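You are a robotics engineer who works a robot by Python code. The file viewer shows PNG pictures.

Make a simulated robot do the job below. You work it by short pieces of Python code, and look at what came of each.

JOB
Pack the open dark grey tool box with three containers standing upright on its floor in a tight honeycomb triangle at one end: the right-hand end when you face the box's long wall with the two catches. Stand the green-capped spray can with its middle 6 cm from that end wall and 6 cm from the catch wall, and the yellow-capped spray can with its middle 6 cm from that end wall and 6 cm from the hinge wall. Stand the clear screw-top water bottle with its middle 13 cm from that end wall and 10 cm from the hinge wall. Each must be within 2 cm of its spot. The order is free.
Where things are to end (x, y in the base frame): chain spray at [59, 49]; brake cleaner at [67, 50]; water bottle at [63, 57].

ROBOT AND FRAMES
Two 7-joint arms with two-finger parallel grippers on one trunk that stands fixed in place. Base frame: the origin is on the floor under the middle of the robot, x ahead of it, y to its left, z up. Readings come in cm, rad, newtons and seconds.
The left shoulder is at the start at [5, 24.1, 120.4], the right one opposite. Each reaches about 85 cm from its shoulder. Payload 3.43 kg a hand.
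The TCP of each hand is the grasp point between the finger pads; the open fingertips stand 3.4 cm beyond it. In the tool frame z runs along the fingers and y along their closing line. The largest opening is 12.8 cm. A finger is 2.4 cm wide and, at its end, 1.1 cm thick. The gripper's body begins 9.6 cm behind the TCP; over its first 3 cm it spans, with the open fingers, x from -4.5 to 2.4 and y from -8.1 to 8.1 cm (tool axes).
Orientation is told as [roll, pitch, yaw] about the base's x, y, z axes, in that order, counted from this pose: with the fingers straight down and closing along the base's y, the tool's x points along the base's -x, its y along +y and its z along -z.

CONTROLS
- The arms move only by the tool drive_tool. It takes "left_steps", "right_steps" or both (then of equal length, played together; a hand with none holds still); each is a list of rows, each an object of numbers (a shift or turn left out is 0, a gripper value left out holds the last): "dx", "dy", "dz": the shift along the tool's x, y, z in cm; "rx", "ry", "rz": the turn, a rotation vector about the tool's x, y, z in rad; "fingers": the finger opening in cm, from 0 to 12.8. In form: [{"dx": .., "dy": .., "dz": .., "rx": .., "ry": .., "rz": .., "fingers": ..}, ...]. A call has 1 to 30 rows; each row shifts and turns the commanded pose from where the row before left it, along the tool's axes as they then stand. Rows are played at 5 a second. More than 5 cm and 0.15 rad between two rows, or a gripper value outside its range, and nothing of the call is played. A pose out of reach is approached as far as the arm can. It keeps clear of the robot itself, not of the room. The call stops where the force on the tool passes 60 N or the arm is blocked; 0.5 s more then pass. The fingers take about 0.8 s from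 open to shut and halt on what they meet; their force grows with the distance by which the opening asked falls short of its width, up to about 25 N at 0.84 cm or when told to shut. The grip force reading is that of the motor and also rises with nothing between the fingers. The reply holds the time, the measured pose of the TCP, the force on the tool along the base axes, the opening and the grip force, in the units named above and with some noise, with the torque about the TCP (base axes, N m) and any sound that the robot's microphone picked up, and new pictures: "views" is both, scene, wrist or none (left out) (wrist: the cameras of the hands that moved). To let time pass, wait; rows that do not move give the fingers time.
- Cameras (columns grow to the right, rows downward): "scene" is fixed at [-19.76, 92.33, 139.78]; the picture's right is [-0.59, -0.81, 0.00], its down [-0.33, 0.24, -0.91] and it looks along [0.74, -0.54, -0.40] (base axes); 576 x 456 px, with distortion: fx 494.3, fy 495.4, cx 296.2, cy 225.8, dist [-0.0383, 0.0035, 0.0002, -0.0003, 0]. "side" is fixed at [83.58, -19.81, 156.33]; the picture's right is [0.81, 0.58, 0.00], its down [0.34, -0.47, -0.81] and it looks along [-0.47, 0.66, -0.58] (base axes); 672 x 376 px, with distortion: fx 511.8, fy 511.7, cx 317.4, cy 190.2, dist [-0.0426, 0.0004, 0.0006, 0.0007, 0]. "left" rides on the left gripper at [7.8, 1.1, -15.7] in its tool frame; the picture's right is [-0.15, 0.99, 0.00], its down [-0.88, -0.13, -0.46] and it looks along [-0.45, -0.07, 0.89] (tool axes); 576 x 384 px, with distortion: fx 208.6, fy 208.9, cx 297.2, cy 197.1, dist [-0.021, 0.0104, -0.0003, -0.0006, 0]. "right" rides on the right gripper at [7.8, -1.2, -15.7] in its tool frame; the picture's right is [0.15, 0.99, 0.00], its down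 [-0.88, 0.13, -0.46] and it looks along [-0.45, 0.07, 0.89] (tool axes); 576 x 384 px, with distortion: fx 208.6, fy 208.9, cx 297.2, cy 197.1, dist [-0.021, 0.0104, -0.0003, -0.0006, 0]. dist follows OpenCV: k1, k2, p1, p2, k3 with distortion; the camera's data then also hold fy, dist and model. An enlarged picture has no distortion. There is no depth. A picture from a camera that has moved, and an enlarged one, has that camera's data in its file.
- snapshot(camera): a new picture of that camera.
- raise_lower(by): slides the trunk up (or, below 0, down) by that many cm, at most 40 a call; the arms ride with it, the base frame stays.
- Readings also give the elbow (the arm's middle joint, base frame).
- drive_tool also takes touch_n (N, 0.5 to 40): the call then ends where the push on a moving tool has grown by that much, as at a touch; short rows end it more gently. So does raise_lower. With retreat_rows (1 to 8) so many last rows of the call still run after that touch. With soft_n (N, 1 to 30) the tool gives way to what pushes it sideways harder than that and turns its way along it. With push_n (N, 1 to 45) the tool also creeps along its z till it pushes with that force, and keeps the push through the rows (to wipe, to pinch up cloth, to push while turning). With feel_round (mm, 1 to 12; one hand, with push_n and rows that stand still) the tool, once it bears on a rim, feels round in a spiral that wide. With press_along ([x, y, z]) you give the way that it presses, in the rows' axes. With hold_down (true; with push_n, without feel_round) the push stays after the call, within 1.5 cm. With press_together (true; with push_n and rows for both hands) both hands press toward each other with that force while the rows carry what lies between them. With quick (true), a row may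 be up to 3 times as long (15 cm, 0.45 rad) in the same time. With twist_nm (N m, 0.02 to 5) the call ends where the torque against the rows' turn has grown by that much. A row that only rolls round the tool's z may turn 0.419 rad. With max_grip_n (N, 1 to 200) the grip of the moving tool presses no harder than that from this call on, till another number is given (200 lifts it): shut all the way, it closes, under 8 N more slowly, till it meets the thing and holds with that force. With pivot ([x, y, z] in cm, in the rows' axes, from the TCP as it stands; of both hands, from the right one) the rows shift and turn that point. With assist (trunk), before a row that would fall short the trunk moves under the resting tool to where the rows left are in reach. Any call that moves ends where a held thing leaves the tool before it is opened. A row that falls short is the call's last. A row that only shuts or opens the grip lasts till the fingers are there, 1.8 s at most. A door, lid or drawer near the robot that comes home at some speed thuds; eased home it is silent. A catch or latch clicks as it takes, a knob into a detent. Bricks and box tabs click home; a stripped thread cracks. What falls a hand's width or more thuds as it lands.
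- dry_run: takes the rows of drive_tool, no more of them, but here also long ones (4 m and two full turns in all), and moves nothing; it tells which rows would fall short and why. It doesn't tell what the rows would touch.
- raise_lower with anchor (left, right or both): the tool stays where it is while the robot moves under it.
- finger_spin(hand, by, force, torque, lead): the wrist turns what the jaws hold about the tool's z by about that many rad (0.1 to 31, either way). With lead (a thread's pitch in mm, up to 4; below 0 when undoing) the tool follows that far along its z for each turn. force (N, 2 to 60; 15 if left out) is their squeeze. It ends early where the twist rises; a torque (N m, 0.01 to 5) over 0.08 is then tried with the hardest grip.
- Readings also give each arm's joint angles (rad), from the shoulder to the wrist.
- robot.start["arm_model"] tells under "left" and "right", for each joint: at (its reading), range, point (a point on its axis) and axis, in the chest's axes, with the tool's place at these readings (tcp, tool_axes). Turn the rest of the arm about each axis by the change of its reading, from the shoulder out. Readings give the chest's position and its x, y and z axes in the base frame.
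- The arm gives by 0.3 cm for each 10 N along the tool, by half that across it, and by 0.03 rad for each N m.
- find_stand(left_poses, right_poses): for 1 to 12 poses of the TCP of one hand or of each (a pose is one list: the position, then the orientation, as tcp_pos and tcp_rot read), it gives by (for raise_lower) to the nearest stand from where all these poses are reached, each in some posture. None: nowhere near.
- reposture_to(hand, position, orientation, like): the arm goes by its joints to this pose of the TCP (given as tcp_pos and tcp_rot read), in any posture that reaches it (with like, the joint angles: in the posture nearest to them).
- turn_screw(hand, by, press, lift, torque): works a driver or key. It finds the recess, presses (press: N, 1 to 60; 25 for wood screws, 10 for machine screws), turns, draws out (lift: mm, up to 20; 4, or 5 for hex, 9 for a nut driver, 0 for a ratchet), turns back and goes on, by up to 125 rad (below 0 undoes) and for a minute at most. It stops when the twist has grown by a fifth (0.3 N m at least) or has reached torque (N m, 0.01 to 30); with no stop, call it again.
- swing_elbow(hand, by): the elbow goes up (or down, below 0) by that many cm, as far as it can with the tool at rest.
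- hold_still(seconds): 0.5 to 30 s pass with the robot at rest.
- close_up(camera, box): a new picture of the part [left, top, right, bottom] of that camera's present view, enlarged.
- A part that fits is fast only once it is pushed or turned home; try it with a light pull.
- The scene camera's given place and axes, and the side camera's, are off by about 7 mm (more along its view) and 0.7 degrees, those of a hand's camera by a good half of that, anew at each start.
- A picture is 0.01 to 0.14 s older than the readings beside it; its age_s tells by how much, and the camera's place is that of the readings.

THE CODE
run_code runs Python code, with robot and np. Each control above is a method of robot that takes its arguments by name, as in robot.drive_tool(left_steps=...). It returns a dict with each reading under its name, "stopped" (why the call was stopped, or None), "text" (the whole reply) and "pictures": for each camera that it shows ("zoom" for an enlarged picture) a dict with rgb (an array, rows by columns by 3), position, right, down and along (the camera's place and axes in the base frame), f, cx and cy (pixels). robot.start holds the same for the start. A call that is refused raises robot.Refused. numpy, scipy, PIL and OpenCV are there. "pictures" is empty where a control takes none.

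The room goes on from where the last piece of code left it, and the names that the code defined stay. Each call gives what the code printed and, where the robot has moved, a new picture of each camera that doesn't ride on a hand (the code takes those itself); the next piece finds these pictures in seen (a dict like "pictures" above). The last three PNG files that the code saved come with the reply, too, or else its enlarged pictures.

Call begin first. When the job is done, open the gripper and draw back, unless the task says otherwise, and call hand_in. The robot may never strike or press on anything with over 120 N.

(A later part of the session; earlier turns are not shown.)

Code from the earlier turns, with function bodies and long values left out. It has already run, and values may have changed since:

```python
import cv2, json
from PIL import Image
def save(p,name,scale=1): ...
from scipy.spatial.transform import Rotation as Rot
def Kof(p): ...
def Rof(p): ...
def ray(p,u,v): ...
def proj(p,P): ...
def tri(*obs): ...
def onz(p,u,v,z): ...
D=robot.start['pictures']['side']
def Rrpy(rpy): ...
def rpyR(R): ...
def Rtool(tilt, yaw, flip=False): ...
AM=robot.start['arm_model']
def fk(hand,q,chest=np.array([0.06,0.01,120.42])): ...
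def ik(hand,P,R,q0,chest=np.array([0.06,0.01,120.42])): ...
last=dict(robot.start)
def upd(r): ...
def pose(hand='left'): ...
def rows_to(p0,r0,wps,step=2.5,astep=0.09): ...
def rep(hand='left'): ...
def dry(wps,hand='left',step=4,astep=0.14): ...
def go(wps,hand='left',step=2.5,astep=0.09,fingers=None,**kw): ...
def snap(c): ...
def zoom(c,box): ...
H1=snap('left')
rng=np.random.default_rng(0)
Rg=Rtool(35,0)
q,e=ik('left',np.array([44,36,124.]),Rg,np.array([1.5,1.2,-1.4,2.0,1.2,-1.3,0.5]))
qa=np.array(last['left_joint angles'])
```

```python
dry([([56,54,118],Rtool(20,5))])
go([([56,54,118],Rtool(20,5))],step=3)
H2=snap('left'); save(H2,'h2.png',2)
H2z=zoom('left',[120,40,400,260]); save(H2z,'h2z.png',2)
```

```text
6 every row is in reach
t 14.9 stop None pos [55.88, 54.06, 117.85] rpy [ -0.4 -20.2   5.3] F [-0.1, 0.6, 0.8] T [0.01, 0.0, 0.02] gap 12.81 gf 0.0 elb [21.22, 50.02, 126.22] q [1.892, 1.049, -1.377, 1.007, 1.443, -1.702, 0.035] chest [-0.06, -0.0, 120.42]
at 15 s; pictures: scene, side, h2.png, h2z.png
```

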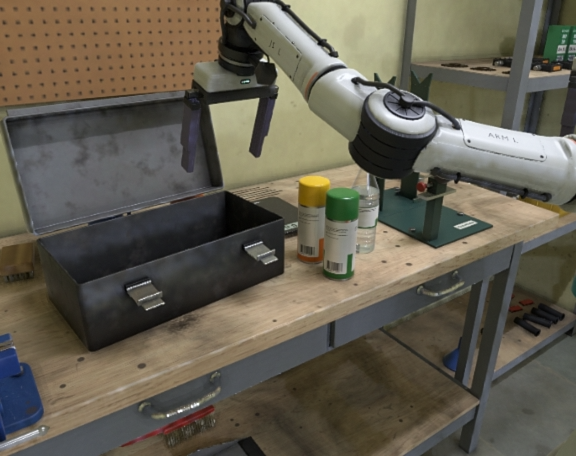

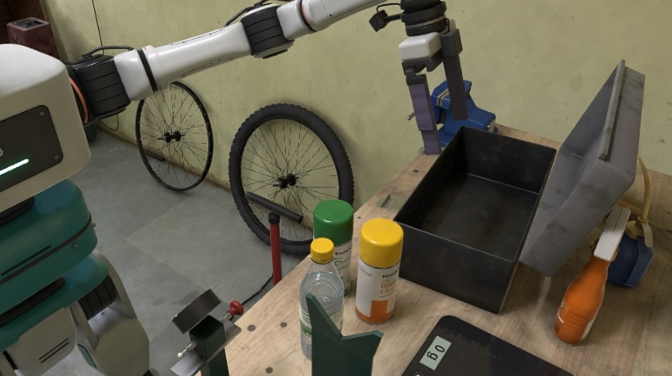

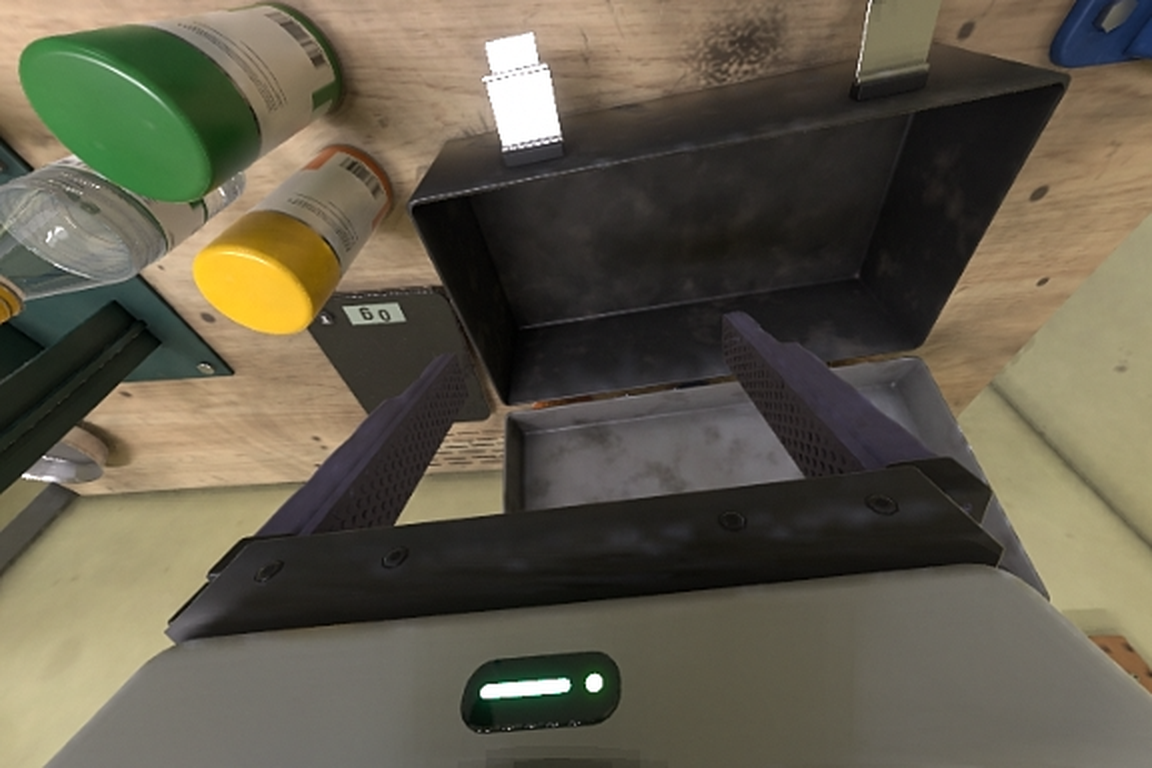

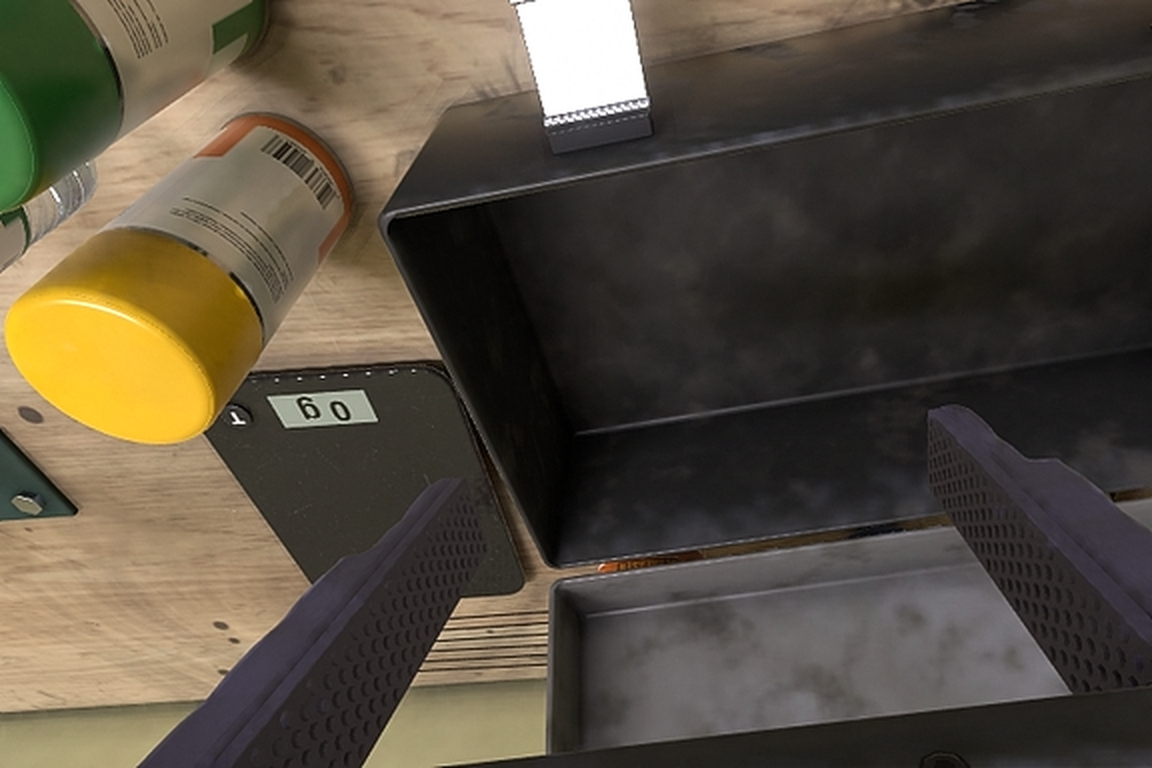

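```python
print('FR',tri((H1,721/2,269/2),(H2,411/2,204/2)))
print('BR',tri((H1,736/2,438/2),(H2,502/2,404/2)))
print('BL',tri((H1,1135/2,357/2),(H2,920/2,348/2)))
print('FRb',tri((H1,691/2,229/2),(H2,446/2,142/2)))
print('FL',onz(H2,1069/2,78/2,101.9))
print('floor BR',onz(H2,520/2,329/2,90.3),'floor BL',onz(H2,861/2,278/2,90.3))
print('green',tri((H1,603/2,228/2),(H2,112/2,128/2)))
print('yellow',tri((H1,621/2,339/2),(H2,250/2,288/2)))
def cyl(c,r,z0,z1,n=72):
    a=np.linspace(0,2*np.pi,n);return [np.c_[c[0]+r*np.cos(a),c[1]+r*np.sin(a),np.full(n,z)] for z in (z0,z1)]
def overlay(p,curves,name=None,scale=2,col=(255,0,255)):
    im=cv2.resize(p['rgb'],None,fx=scale,fy=scale,interpolation=cv2.INTER_CUBIC)
    for c in curves:
        uv=(proj(p,c)+0.5)*scale-0.5
        cv2.polylines(im,[np.round(uv*16).astype(np.int32)],False,col,1,cv2.LINE_AA,4)
    if name: Image.fromarray(im).save(name)
    return im
cv_=cyl((47.5,33.15),3.3,90,107)+cyl((56.1,33.4),3.3,90,107)+cyl((53.55,21.85),3.2,90,104)+cyl((53.55,21.85),1.5,109.5,111.2)
overlay(H1,cv_,'o1.png');overlay(H2,cv_,'o2.png')
```

```text
FR (array([ 53.83,  42.66, 101.73]), [0.04, 0.04])
BR (array([ 73.03,  44.73, 102.6 ]), [0.05, 0.05])
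BL (array([ 68.79,  83.38, 102.8 ]), [0.07, 0.07])
FRb (array([53.69, 42.64, 89.86]), [0.06, 0.06])
FL [ 49.39  81.98 101.9 ]
floor BR [73.54 45.44 90.3 ] floor BL [69.5  84.35 90.3 ]
green (array([ 47.42,  33.13, 107.56]), [0.07, 0.07])
yellow (array([ 56.01,  33.41, 107.21]), [0.02, 0.02])
at 15 s; pictures: o1.png, o2.png
```

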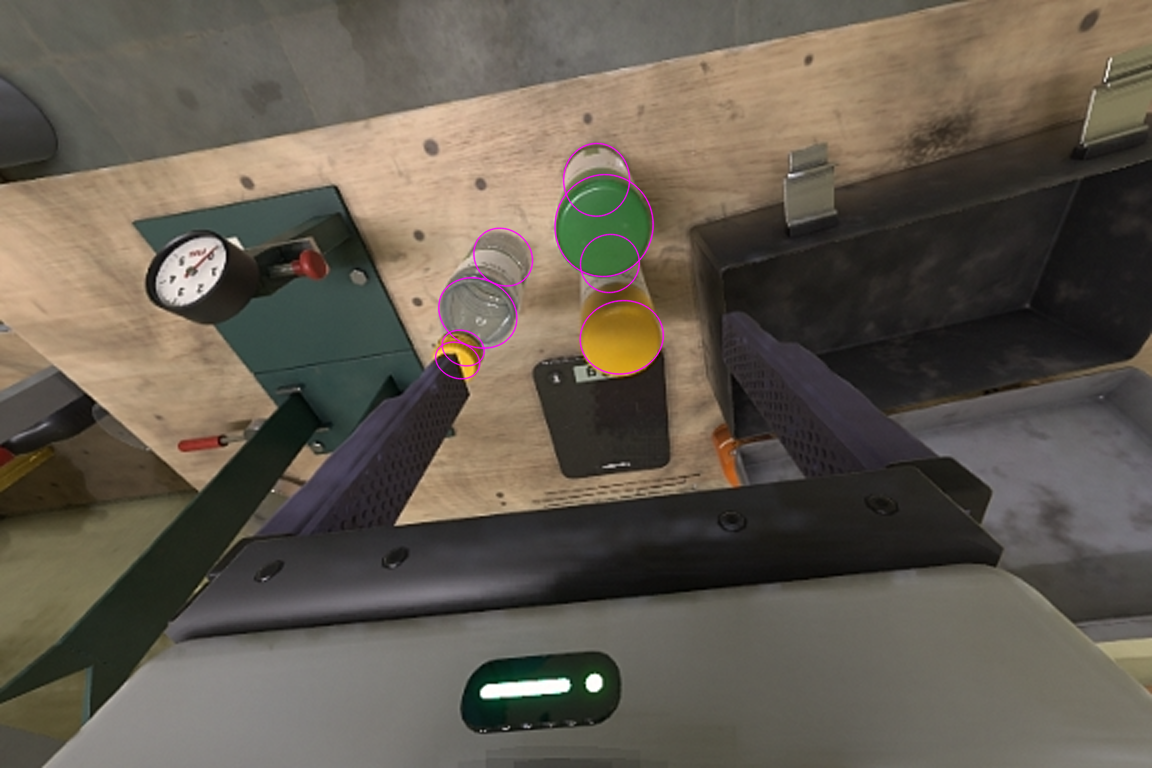

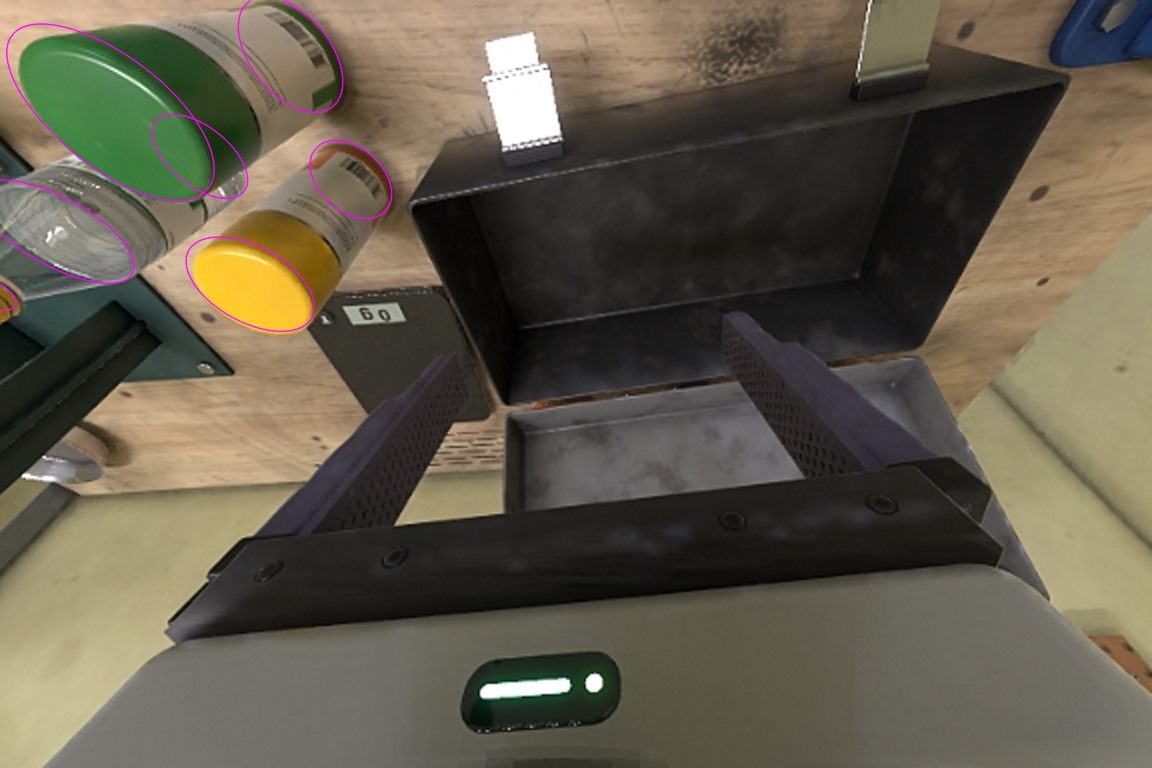

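```python
YAW=6.4
Rg=Rtool(35,YAW); zt=Rg[:,2]
G=np.array([47.5,33.15,100.8]); Tg=G-1.0*zt
pre=Tg-11*zt
print(Tg,pre)
dry([([46,40,119],Rg),(pre+[0,0,3],Rg),(pre,Rg),(Tg,Rg),(Tg+[0,0,15],Rg),([58.5,49.2,117],Rg),([58.5,49.2,102],Rg)],step=5,astep=.15)
go([([46,40,119],Rg),(pre+[0,0,3],Rg),(pre,Rg)],fingers=10.5)
H3=snap('left')
overlay(H3,cv_,'o1.png')
```

```text
[ 46.92999814  33.08606405 101.61915204] [ 40.65997766  32.38276857 110.62982453]
21 every row is in reach
t 18.1 stop None pos [40.78, 32.21, 110.6] rpy [  0.2 -34.8   6.5] F [0.3, 0.5, 0.6] T [0.04, 0.01, 0.0] gap 10.53 gf 0.1 elb [10.88, 54.26, 121.62] q [1.714, 1.435, -1.299, 2.428, 1.354, -1.552, 1.086] chest [-0.05, 0.01, 120.42]
at 18 s; pictures: scene, side, o1.png
```

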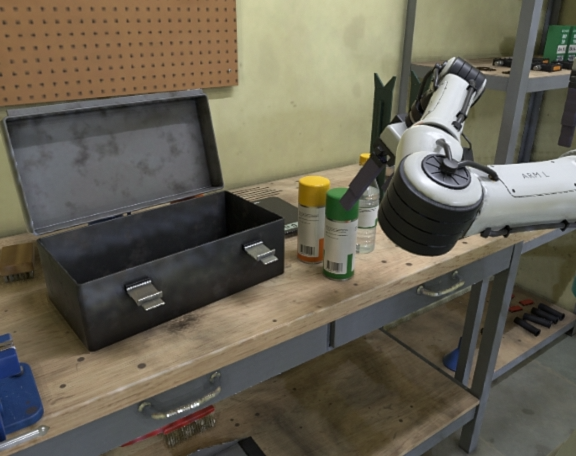

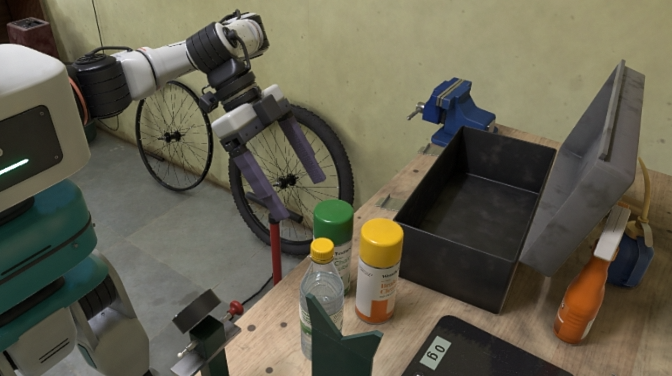

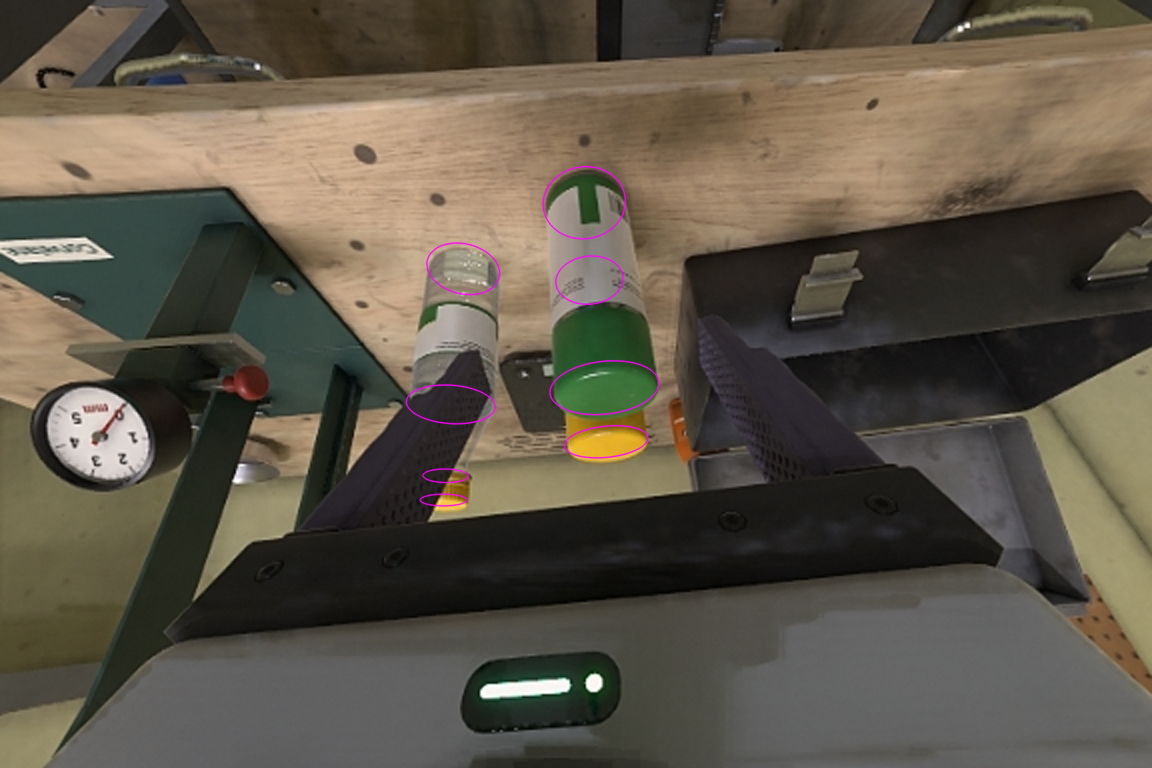

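```python
def fingers_curves():
    p,r=pose();g=last['left_finger_gap']/2;out=[]
    for s in(-1,1):
        L=np.array([[1.2,s*g,-9.6],[1.2,s*g,3.4],[-1.2,s*g,3.4],[-1.2,s*g,-9.6]]);out.append(p+L@r.T)
        L=np.array([[1.2,s*g,3.4],[1.2,s*(g+1.1),3.4],[-1.2,s*(g+1.1),3.4],[-1.2,s*g,3.4]]);out.append(p+L@r.T)
    return out
go([(Tg,Rg)],step=1.5,touch_n=6)
H4=snap('left')
overlay(H4,cv_[:2]+fingers_curves(),'o1.png')
zz=zoom('side',[250,150,430,330]);overlay(zz,cv_[:2]+fingers_curves(),'o2.png',1.5)
```

```text
t 22.9 stop None pos [47.02, 33.05, 101.64] rpy [  0.3 -35.3   6.2] F [0.2, -1.0, 0.2] T [-0.04, 0.01, 0.0] gap 10.53 gf 0.1 elb [13.38, 53.89, 120.52] q [1.484, 1.358, -1.475, 2.269, 1.025, -1.281, 1.093] chest [-0.11, -0.05, 120.91]
at 23 s; pictures: scene, side, o1.png, o2.png
```

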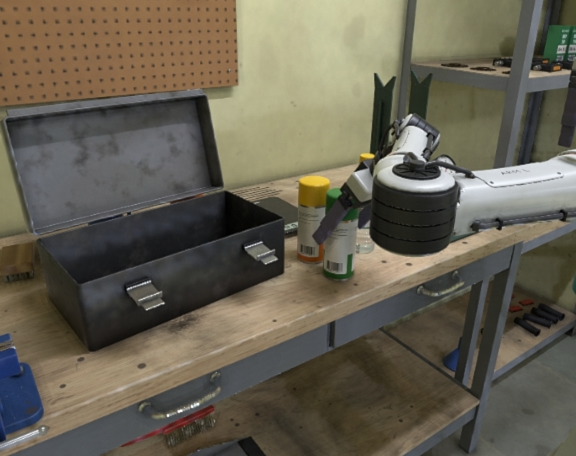

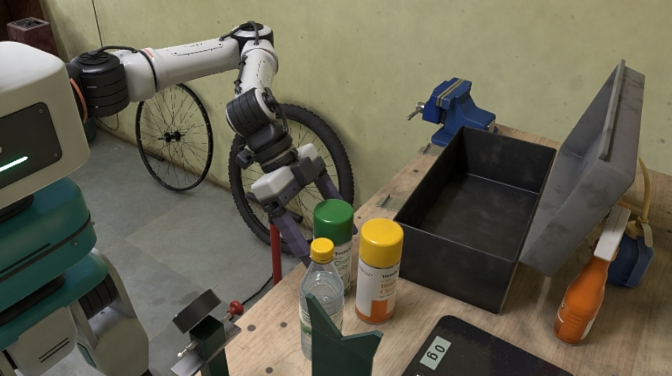

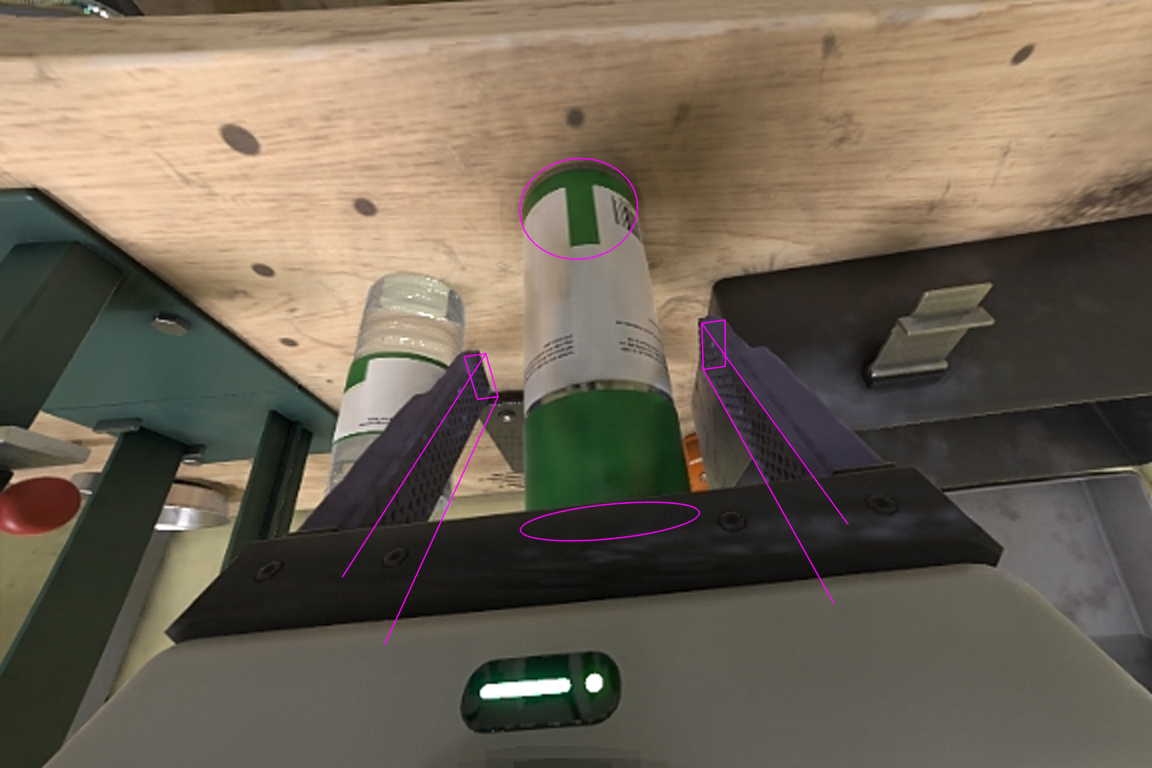

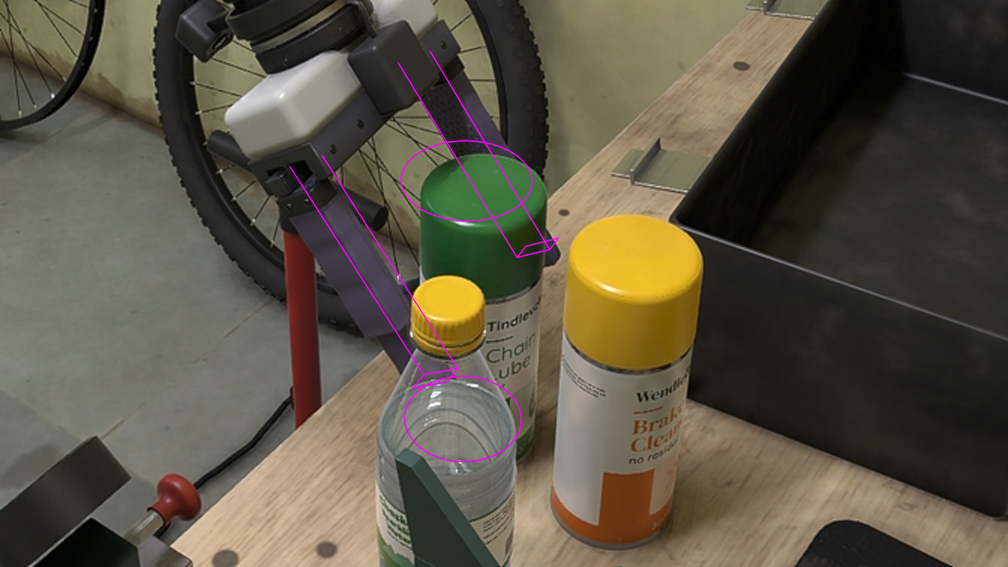

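```python
go([(Tg+[0.35,0.03,-0.3],Rg)])
def grip(g,n=2,**kw):
    r=upd(robot.drive_tool(left_steps=[{'fingers':g}]+[{}]*n,**kw));rep();return r
grip(7.6); grip(0,3,max_grip_n=25)
pg,rg_=pose()
go([(pg+[0,0,2],Rg)],step=0.7)
r=upd(robot.hold_still(seconds=0.6));rep()
H5=snap('left');save(H5,'o1.png',2)
zz=zoom('side',[250,150,430,330]);save(zz,'o2.png',1.5)
```

```text
t 23.5 stop None pos [47.27, 33.18, 101.41] rpy [ -0.5 -34.9   6.5] F [-0.1, 0.6, -0.3] T [0.01, 0.01, 0.02] gap 10.53 gf 0.0 elb [13.97, 53.99, 120.49] q [1.478, 1.358, -1.477, 2.253, 1.031, -1.269, 1.086] chest [-0.09, -0.04, 120.91]
t 24.6 stop None pos [47.27, 33.17, 101.41] rpy [ -0.5 -34.9   6.5] F [-0.3, 0.3, 0.8] T [0.01, -0.01, 0.02] gap 7.61 gf 0.1 elb [13.97, 53.99, 120.49] q [1.478, 1.356, -1.477, 2.253, 1.031, -1.269, 1.084] chest [-0.1, -0.05, 120.91]
t 26.0 stop None pos [47.24, 33.17, 101.41] rpy [ -0.1 -34.9   6.5] F [0.5, 0.3, 0.1] T [0.01, 0.03, 0.02] gap 6.51 gf 24.9 elb [13.37, 54.22, 120.52] q [1.478, 1.354, -1.477, 2.255, 1.028, -1.274, 1.087] chest [-0.1, -0.05, 120.91]
t 26.9 stop None pos [47.07, 33.17, 103.43] rpy [ -0.1 -34.8   6.4] F [-0.5, 0.0, -2.3] T [0.0, -0.01, 0.02] gap 6.51 gf 24.8 elb [13.26, 53.99, 120.71] q [1.515, 1.354, -1.438, 2.253, 1.089, -1.321, 1.061] chest [-0.08, -0.04, 120.91]
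t 27.5 stop None pos [47.1, 33.17, 103.39] rpy [ -0.1 -34.8   6.5] F [0.1, 0.7, -2.6] T [0.03, 0.01, -0.02] gap 6.51 gf 24.6 elb [13.26, 53.99, 120.71] q [1.515, 1.354, -1.438, 2.253, 1.087, -1.319, 1.061] chest [-0.08, -0.03, 120.91]
at 28 s; pictures: scene, side, o1.png, o2.png
```

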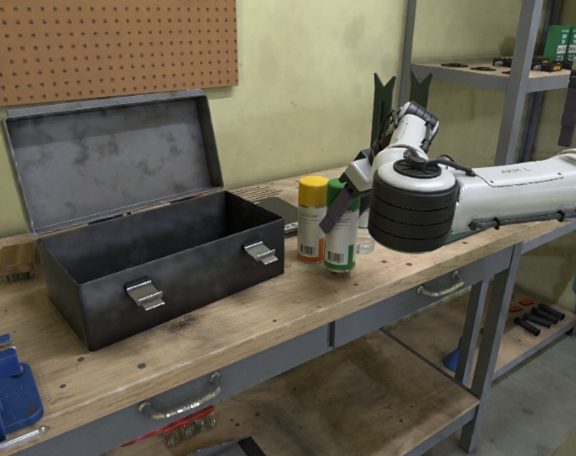

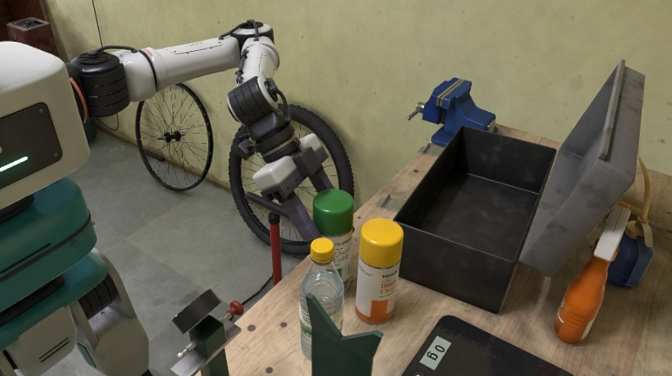

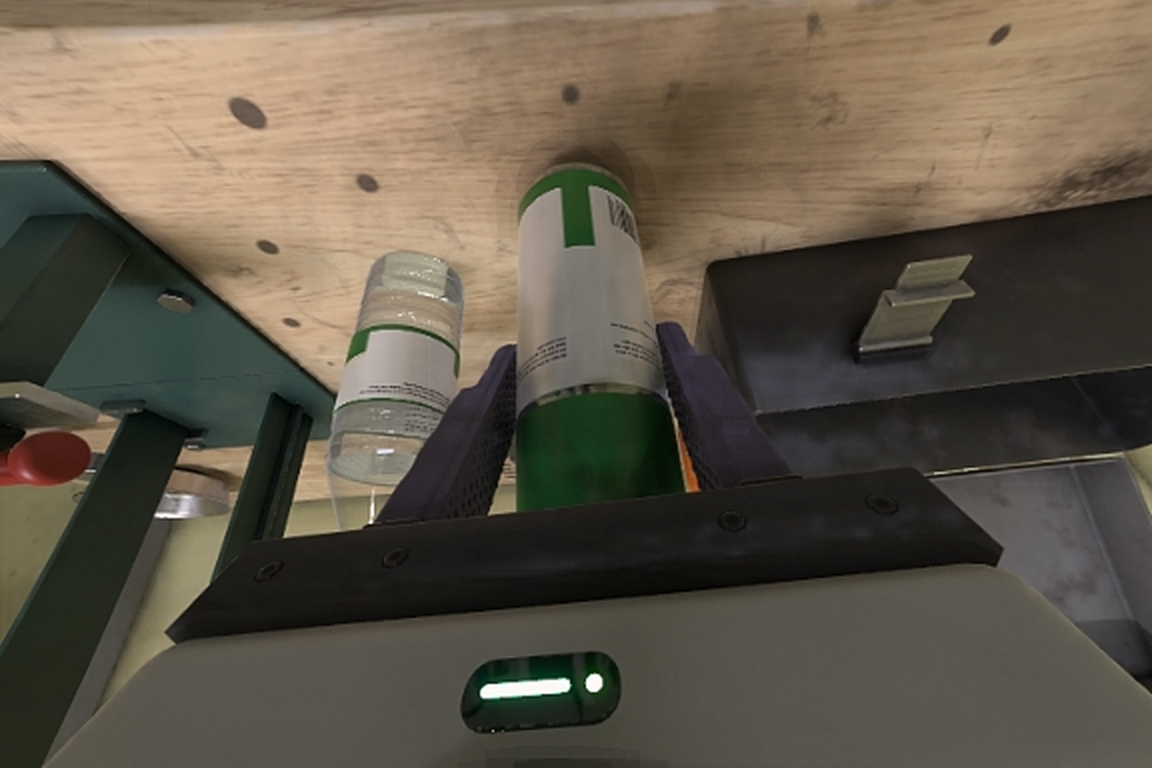

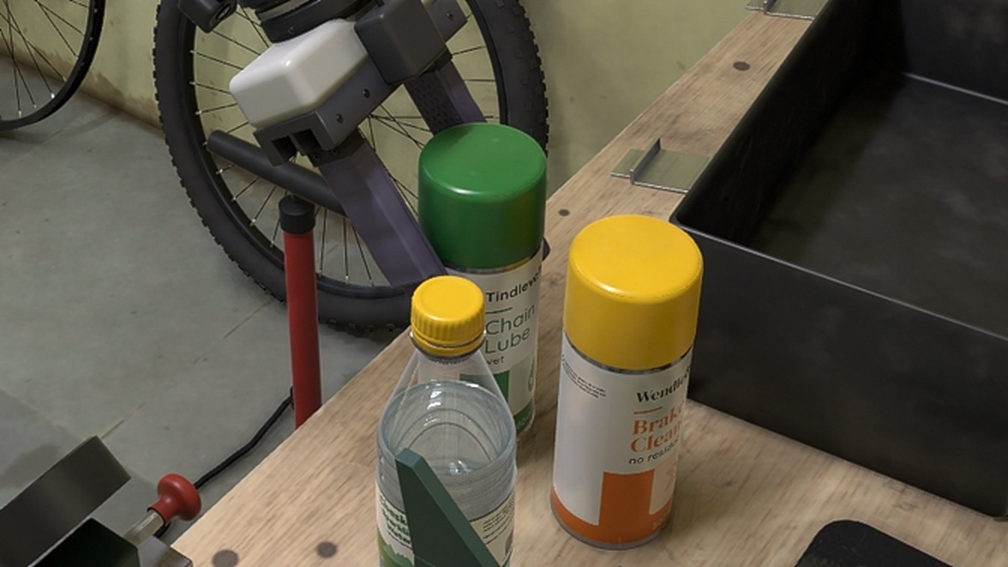

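```python
go([([47.1,33.2,117.5],Rg),([48,47,117.5],Rg),([58.65,49.3,117.0],Rg)],step=2.2)
Cfr=np.array([53.7,42.55]);uu=np.array([np.cos(np.radians(YAW)),np.sin(np.radians(YAW))]);vv=np.array([-uu[1],uu[0]])
def boxc(z): 
    return np.array([np.r_[Cfr+a*uu+b*vv,z] for a,b in((0,0),(10,0),(20.1,0),(20.1,20),(20.1,40),(10,40),(0,40),(0,20),(0,0))])
H6=snap('left');overlay(H6,[boxc(101.9),boxc(90.2)]+cyl((59.1,49.35),3.3,90.2,105.5),'o1.png')
zz=zoom('scene',[150,60,390,300]);save(zz,'o2.png',1.6)
```

```text
t 30.2 stop stopped in row 12 (left hand): the held thing left the tool; the commanded pose is now the measured one pos [47.26, 39.26, 117.61] rpy [ -0.1 -35.5   6. ] F [0.8, 0.2, 0.0] T [-0.01, -0.01, 0.03] gap 0.01 gf 20.2 elb [12.78, 54.26, 123.18] q [1.731, 1.375, -1.194, 2.032, 1.412, -1.581, 0.728] chest [-0.08, -0.1, 121.08]
at 31 s; pictures: scene, side, o1.png, o2.png
```

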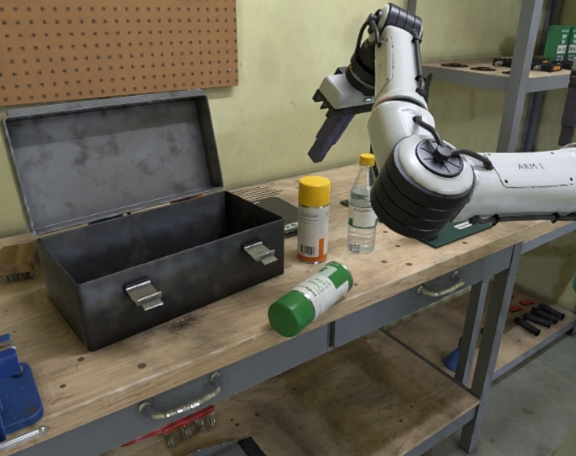

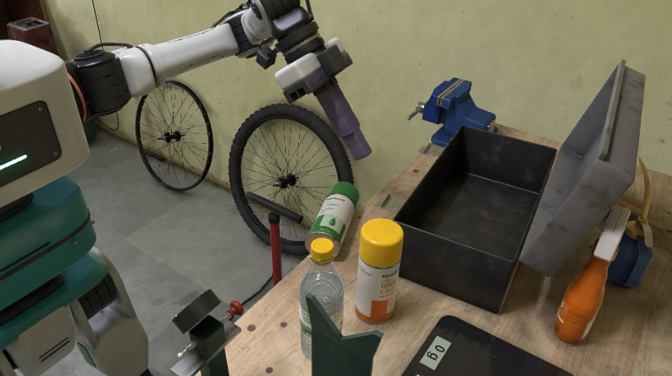

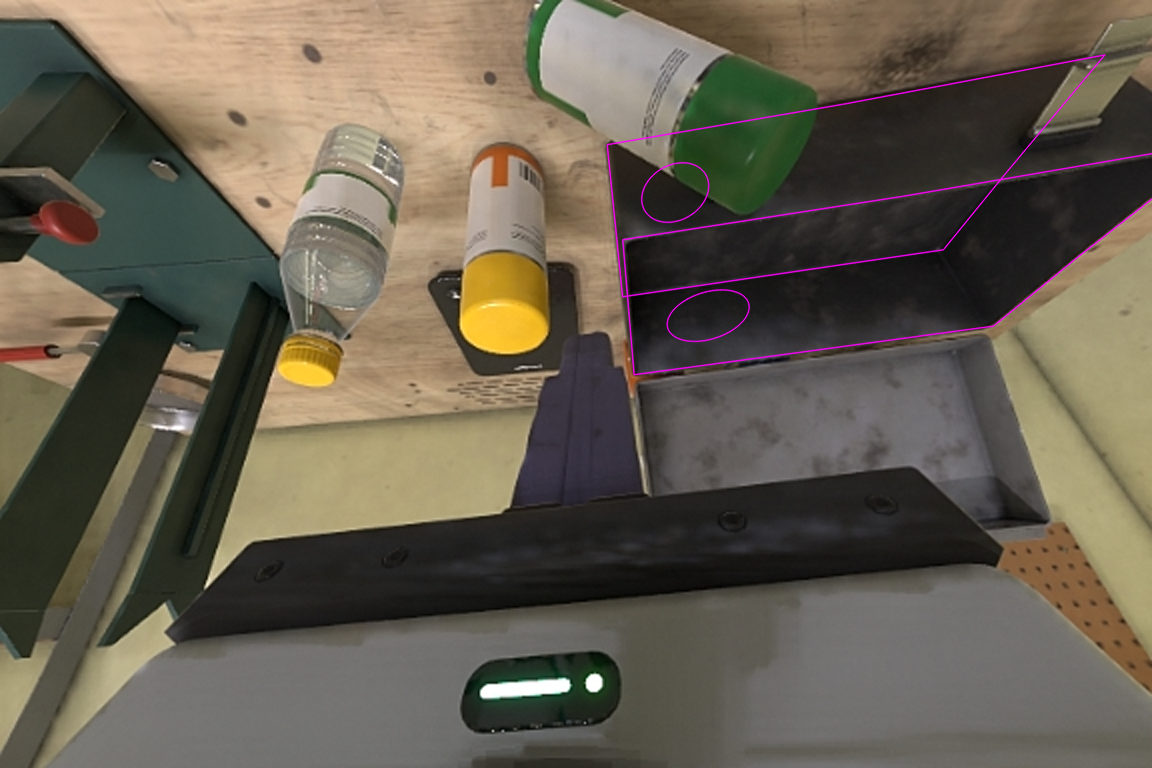

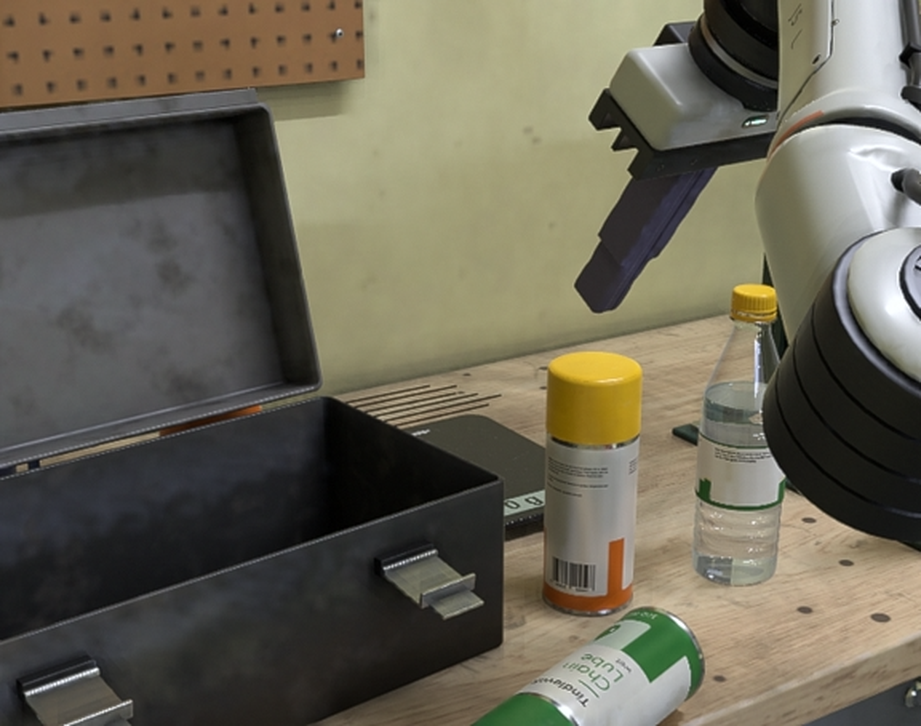

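```python
print(last['text'])
a=snap('scene');b=snap('side');c=snap('left')
save(a,'o1.png',1.6);save(b,'o2.png',1.5);save(c,'o3.png',1.6)
```

```text
clock: 30.2
left_tcp_pos: [47.26, 39.26, 117.61]
left_tcp_rot: [-0.001, -0.62, 0.104]
left_force: [0.8, 0.2, 0.0]
left_ft_torque: [-0.01, -0.01, 0.03]
left_finger_gap: 0.01
left_grasp_force: 20.2
left_joint angles: [1.731, 1.375, -1.194, 2.032, 1.412, -1.581, 0.728]
left_elbow: [12.78, 54.26, 123.18]
right_tcp_pos: [29.92, -17.97, 117.92]
right_tcp_rot: [0.001, -0.002, 0.0]
right_force: [-0.3, 0.1, -0.1]
right_ft_torque: [0.01, 0.03, 0.01]
right_finger_gap: 12.83
right_grasp_force: 0.0
right_joint angles: [2.142, 0.853, -1.442, 2.143, -0.935, 1.81, -1.749]
right_elbow: [23.27, -46.19, 133.11]
left joints allow a turn about the tool's z of: [3.665, -2.269]
trunk travel left (down, up): [-38.3, 1.8]
chest position: [-0.08, -0.1, 121.08]
chest axes: [[1.0, 0.0001, -0.0002], [-0.0001, 1.0, 0.0006], [0.0002, -0.0006, 1.0]]
heard: thud
stopped in row 12 (left hand): the held thing left the tool; the commanded pose is now the measured one
at 34 s; pictures: o1.png, o2.png, o3.png
```

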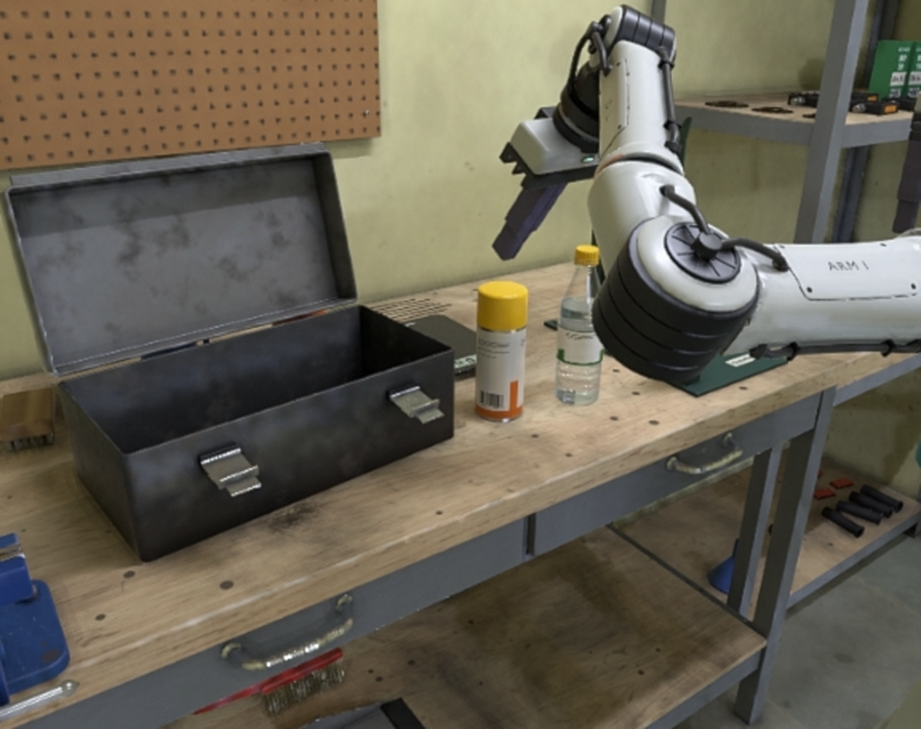

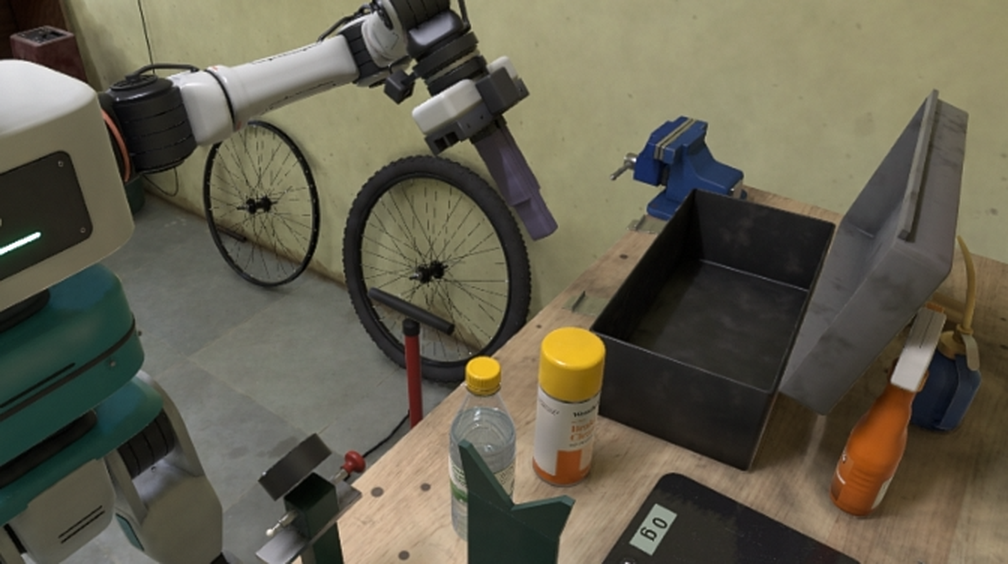

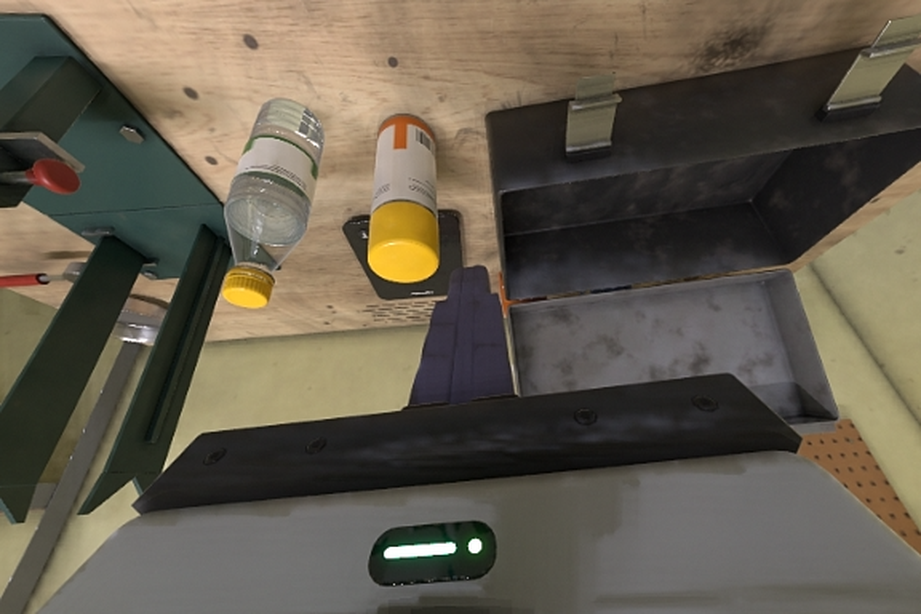

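```python
dry([([34,42,122],Rtool(5,6))])
go([([34,42,122],Rtool(5,6))],fingers=12.8)
print(last['text'].split('\n')[-3:])
FL1=snap('left');FR1=snap('right')
save(FL1,'o1.png',2);save(FR1,'o2.png',2)
```

```text
4 every row is in reach
t 36.3 stop None pos [33.96, 42.06, 122.14] rpy [-0.3 -5.   6.1] F [0.2, 1.0, -0.3] T [-0.03, 0.03, -0.02] gap 12.76 gf 0.1 elb [8.74, 53.5, 130.04] q [2.855, 1.285, -2.203, 1.806, 1.993, -2.018, 0.62] chest [0.03, 0.0, 120.42]
['trunk travel left (down, up): [-37.5, 2.6]', 'chest position: [0.03, 0.0, 120.42]', 'chest axes: [[1.0, 0.0001, -0.0001], [-0.0001, 1.0, -0.0002], [0.0001, 0.0002, 1.0]]']
at 36 s; pictures: scene, side, o1.png, o2.png
```

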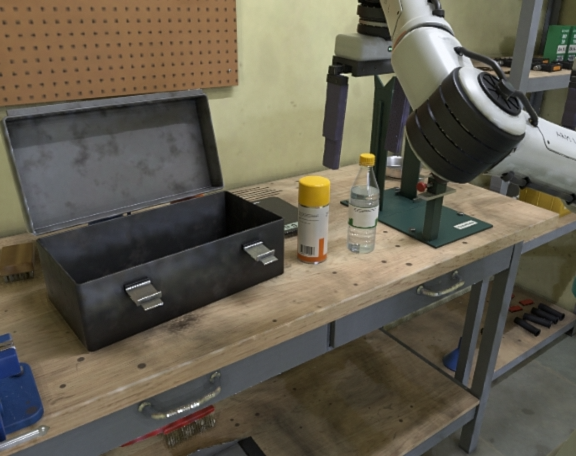

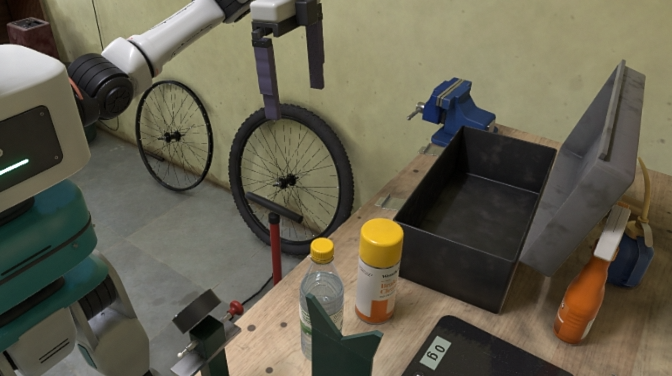

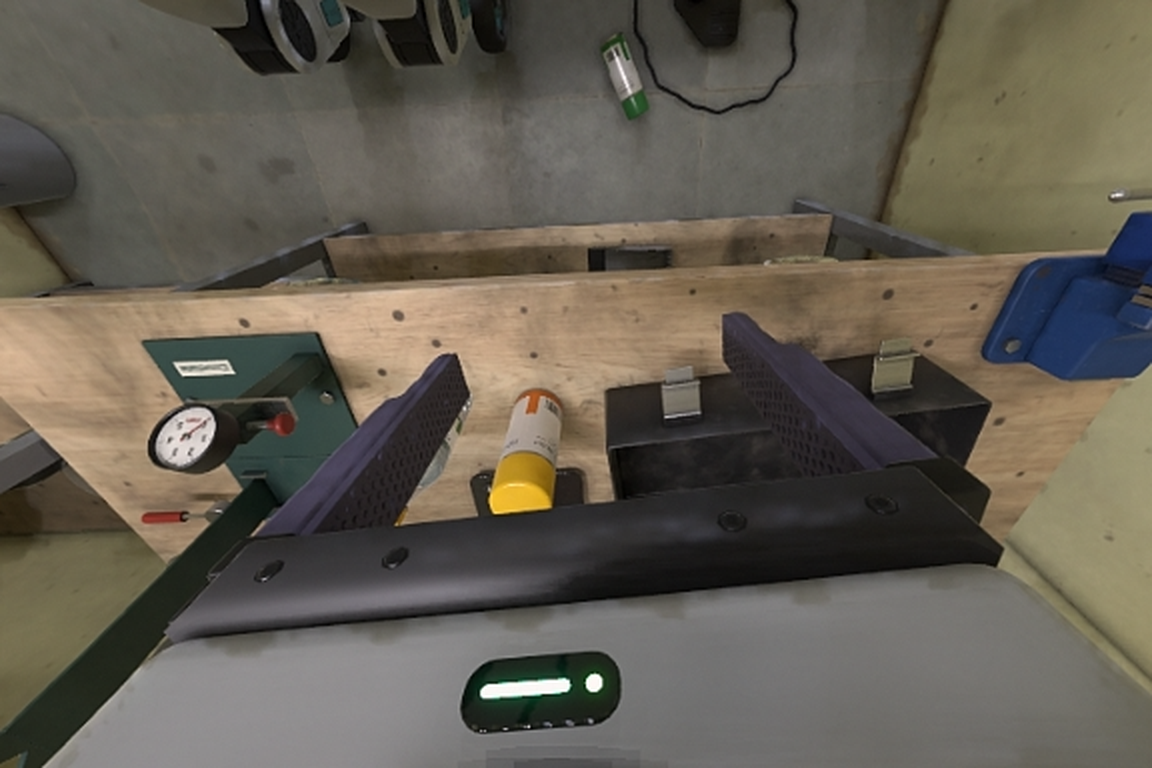

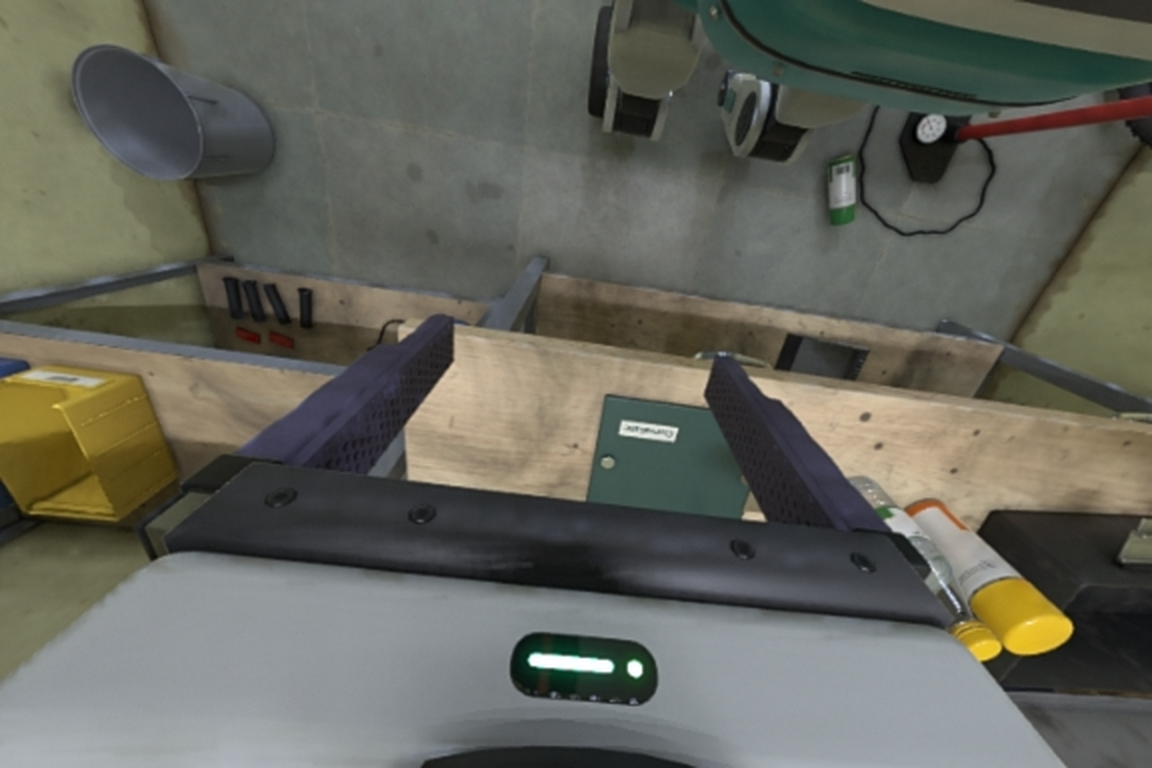

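```python
print('bottom',onz(FL1,612/2,38/2,3.3),'cap',onz(FL1,638/2,116/2,3.3))
print('R bottom',onz(FR1,842/2,158/2,3.3),'cap',onz(FR1,842/2,222/2,3.3))
print('pump foot',onz(FL1,715/2,45/2,1),onz(FR1,925/2,182/2,1),'hose',onz(FL1,652/2,78/2,.5),onz(FL1,636/2,20/2,.5))
print('pump',tri((FR1,1150/2,107/2),(D,274,230)))
print('wheel',onz(FL1,505/2,40/2,8))
zz=zoom('left',[220,0,420,110]);save(zz,'o1.png',2);FLz=zz
c=(onz(FL1,612/2,38/2,3.3)+onz(FL1,638/2,116/2,3.3))/2
for z in (3.3,4.5,6):
  for lean in (0,10,15,20):
    for yaw in (0,180):
        R=Rot.from_euler('x',lean,degrees=True).as_matrix()@Rtool(0,yaw)
        print(z,lean,yaw,robot.find_stand(left_poses=[[float(c[0]),float(c[1]),z]+[float(a) for a in rpyR(R)]])['by'])
```

```text
bottom [ 4.87 48.5   3.3 ] cap [21.33 55.17  3.3 ]
R bottom [ 6.33 47.36  3.3 ] cap [21.81 54.07  3.3 ]
pump foot [ 6.87 74.81  1.  ] [ 8.16 74.62  1.  ] hose [13.   59.02  0.5 ] [ 1.23 54.67  0.5 ]
pump (array([-3.52, 76.32, 46.22]), [1.0, 1.0])
wheel [ 4.95 22.66  8.  ]
3.3 0 0 None
3.3 0 180 None
3.3 10 0 None
3.3 10 180 None
3.3 15 0 None
3.3 15 180 None
3.3 20 0 None
3.3 20 180 None
4.5 0 0 None
4.5 0 180 None
4.5 10 0 None
4.5 10 180 None
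4.5 15 0 None
4.5 15 180 None
4.5 20 0 None
4.5 20 180 None
6 0 0 None
6 0 180 None
6 10 0 None
6 10 180 None
6 15 0 None
6 15 180 None
6 20 0 None
6 20 180 None
at 36 s; pictures: scene, side, o1.png
```

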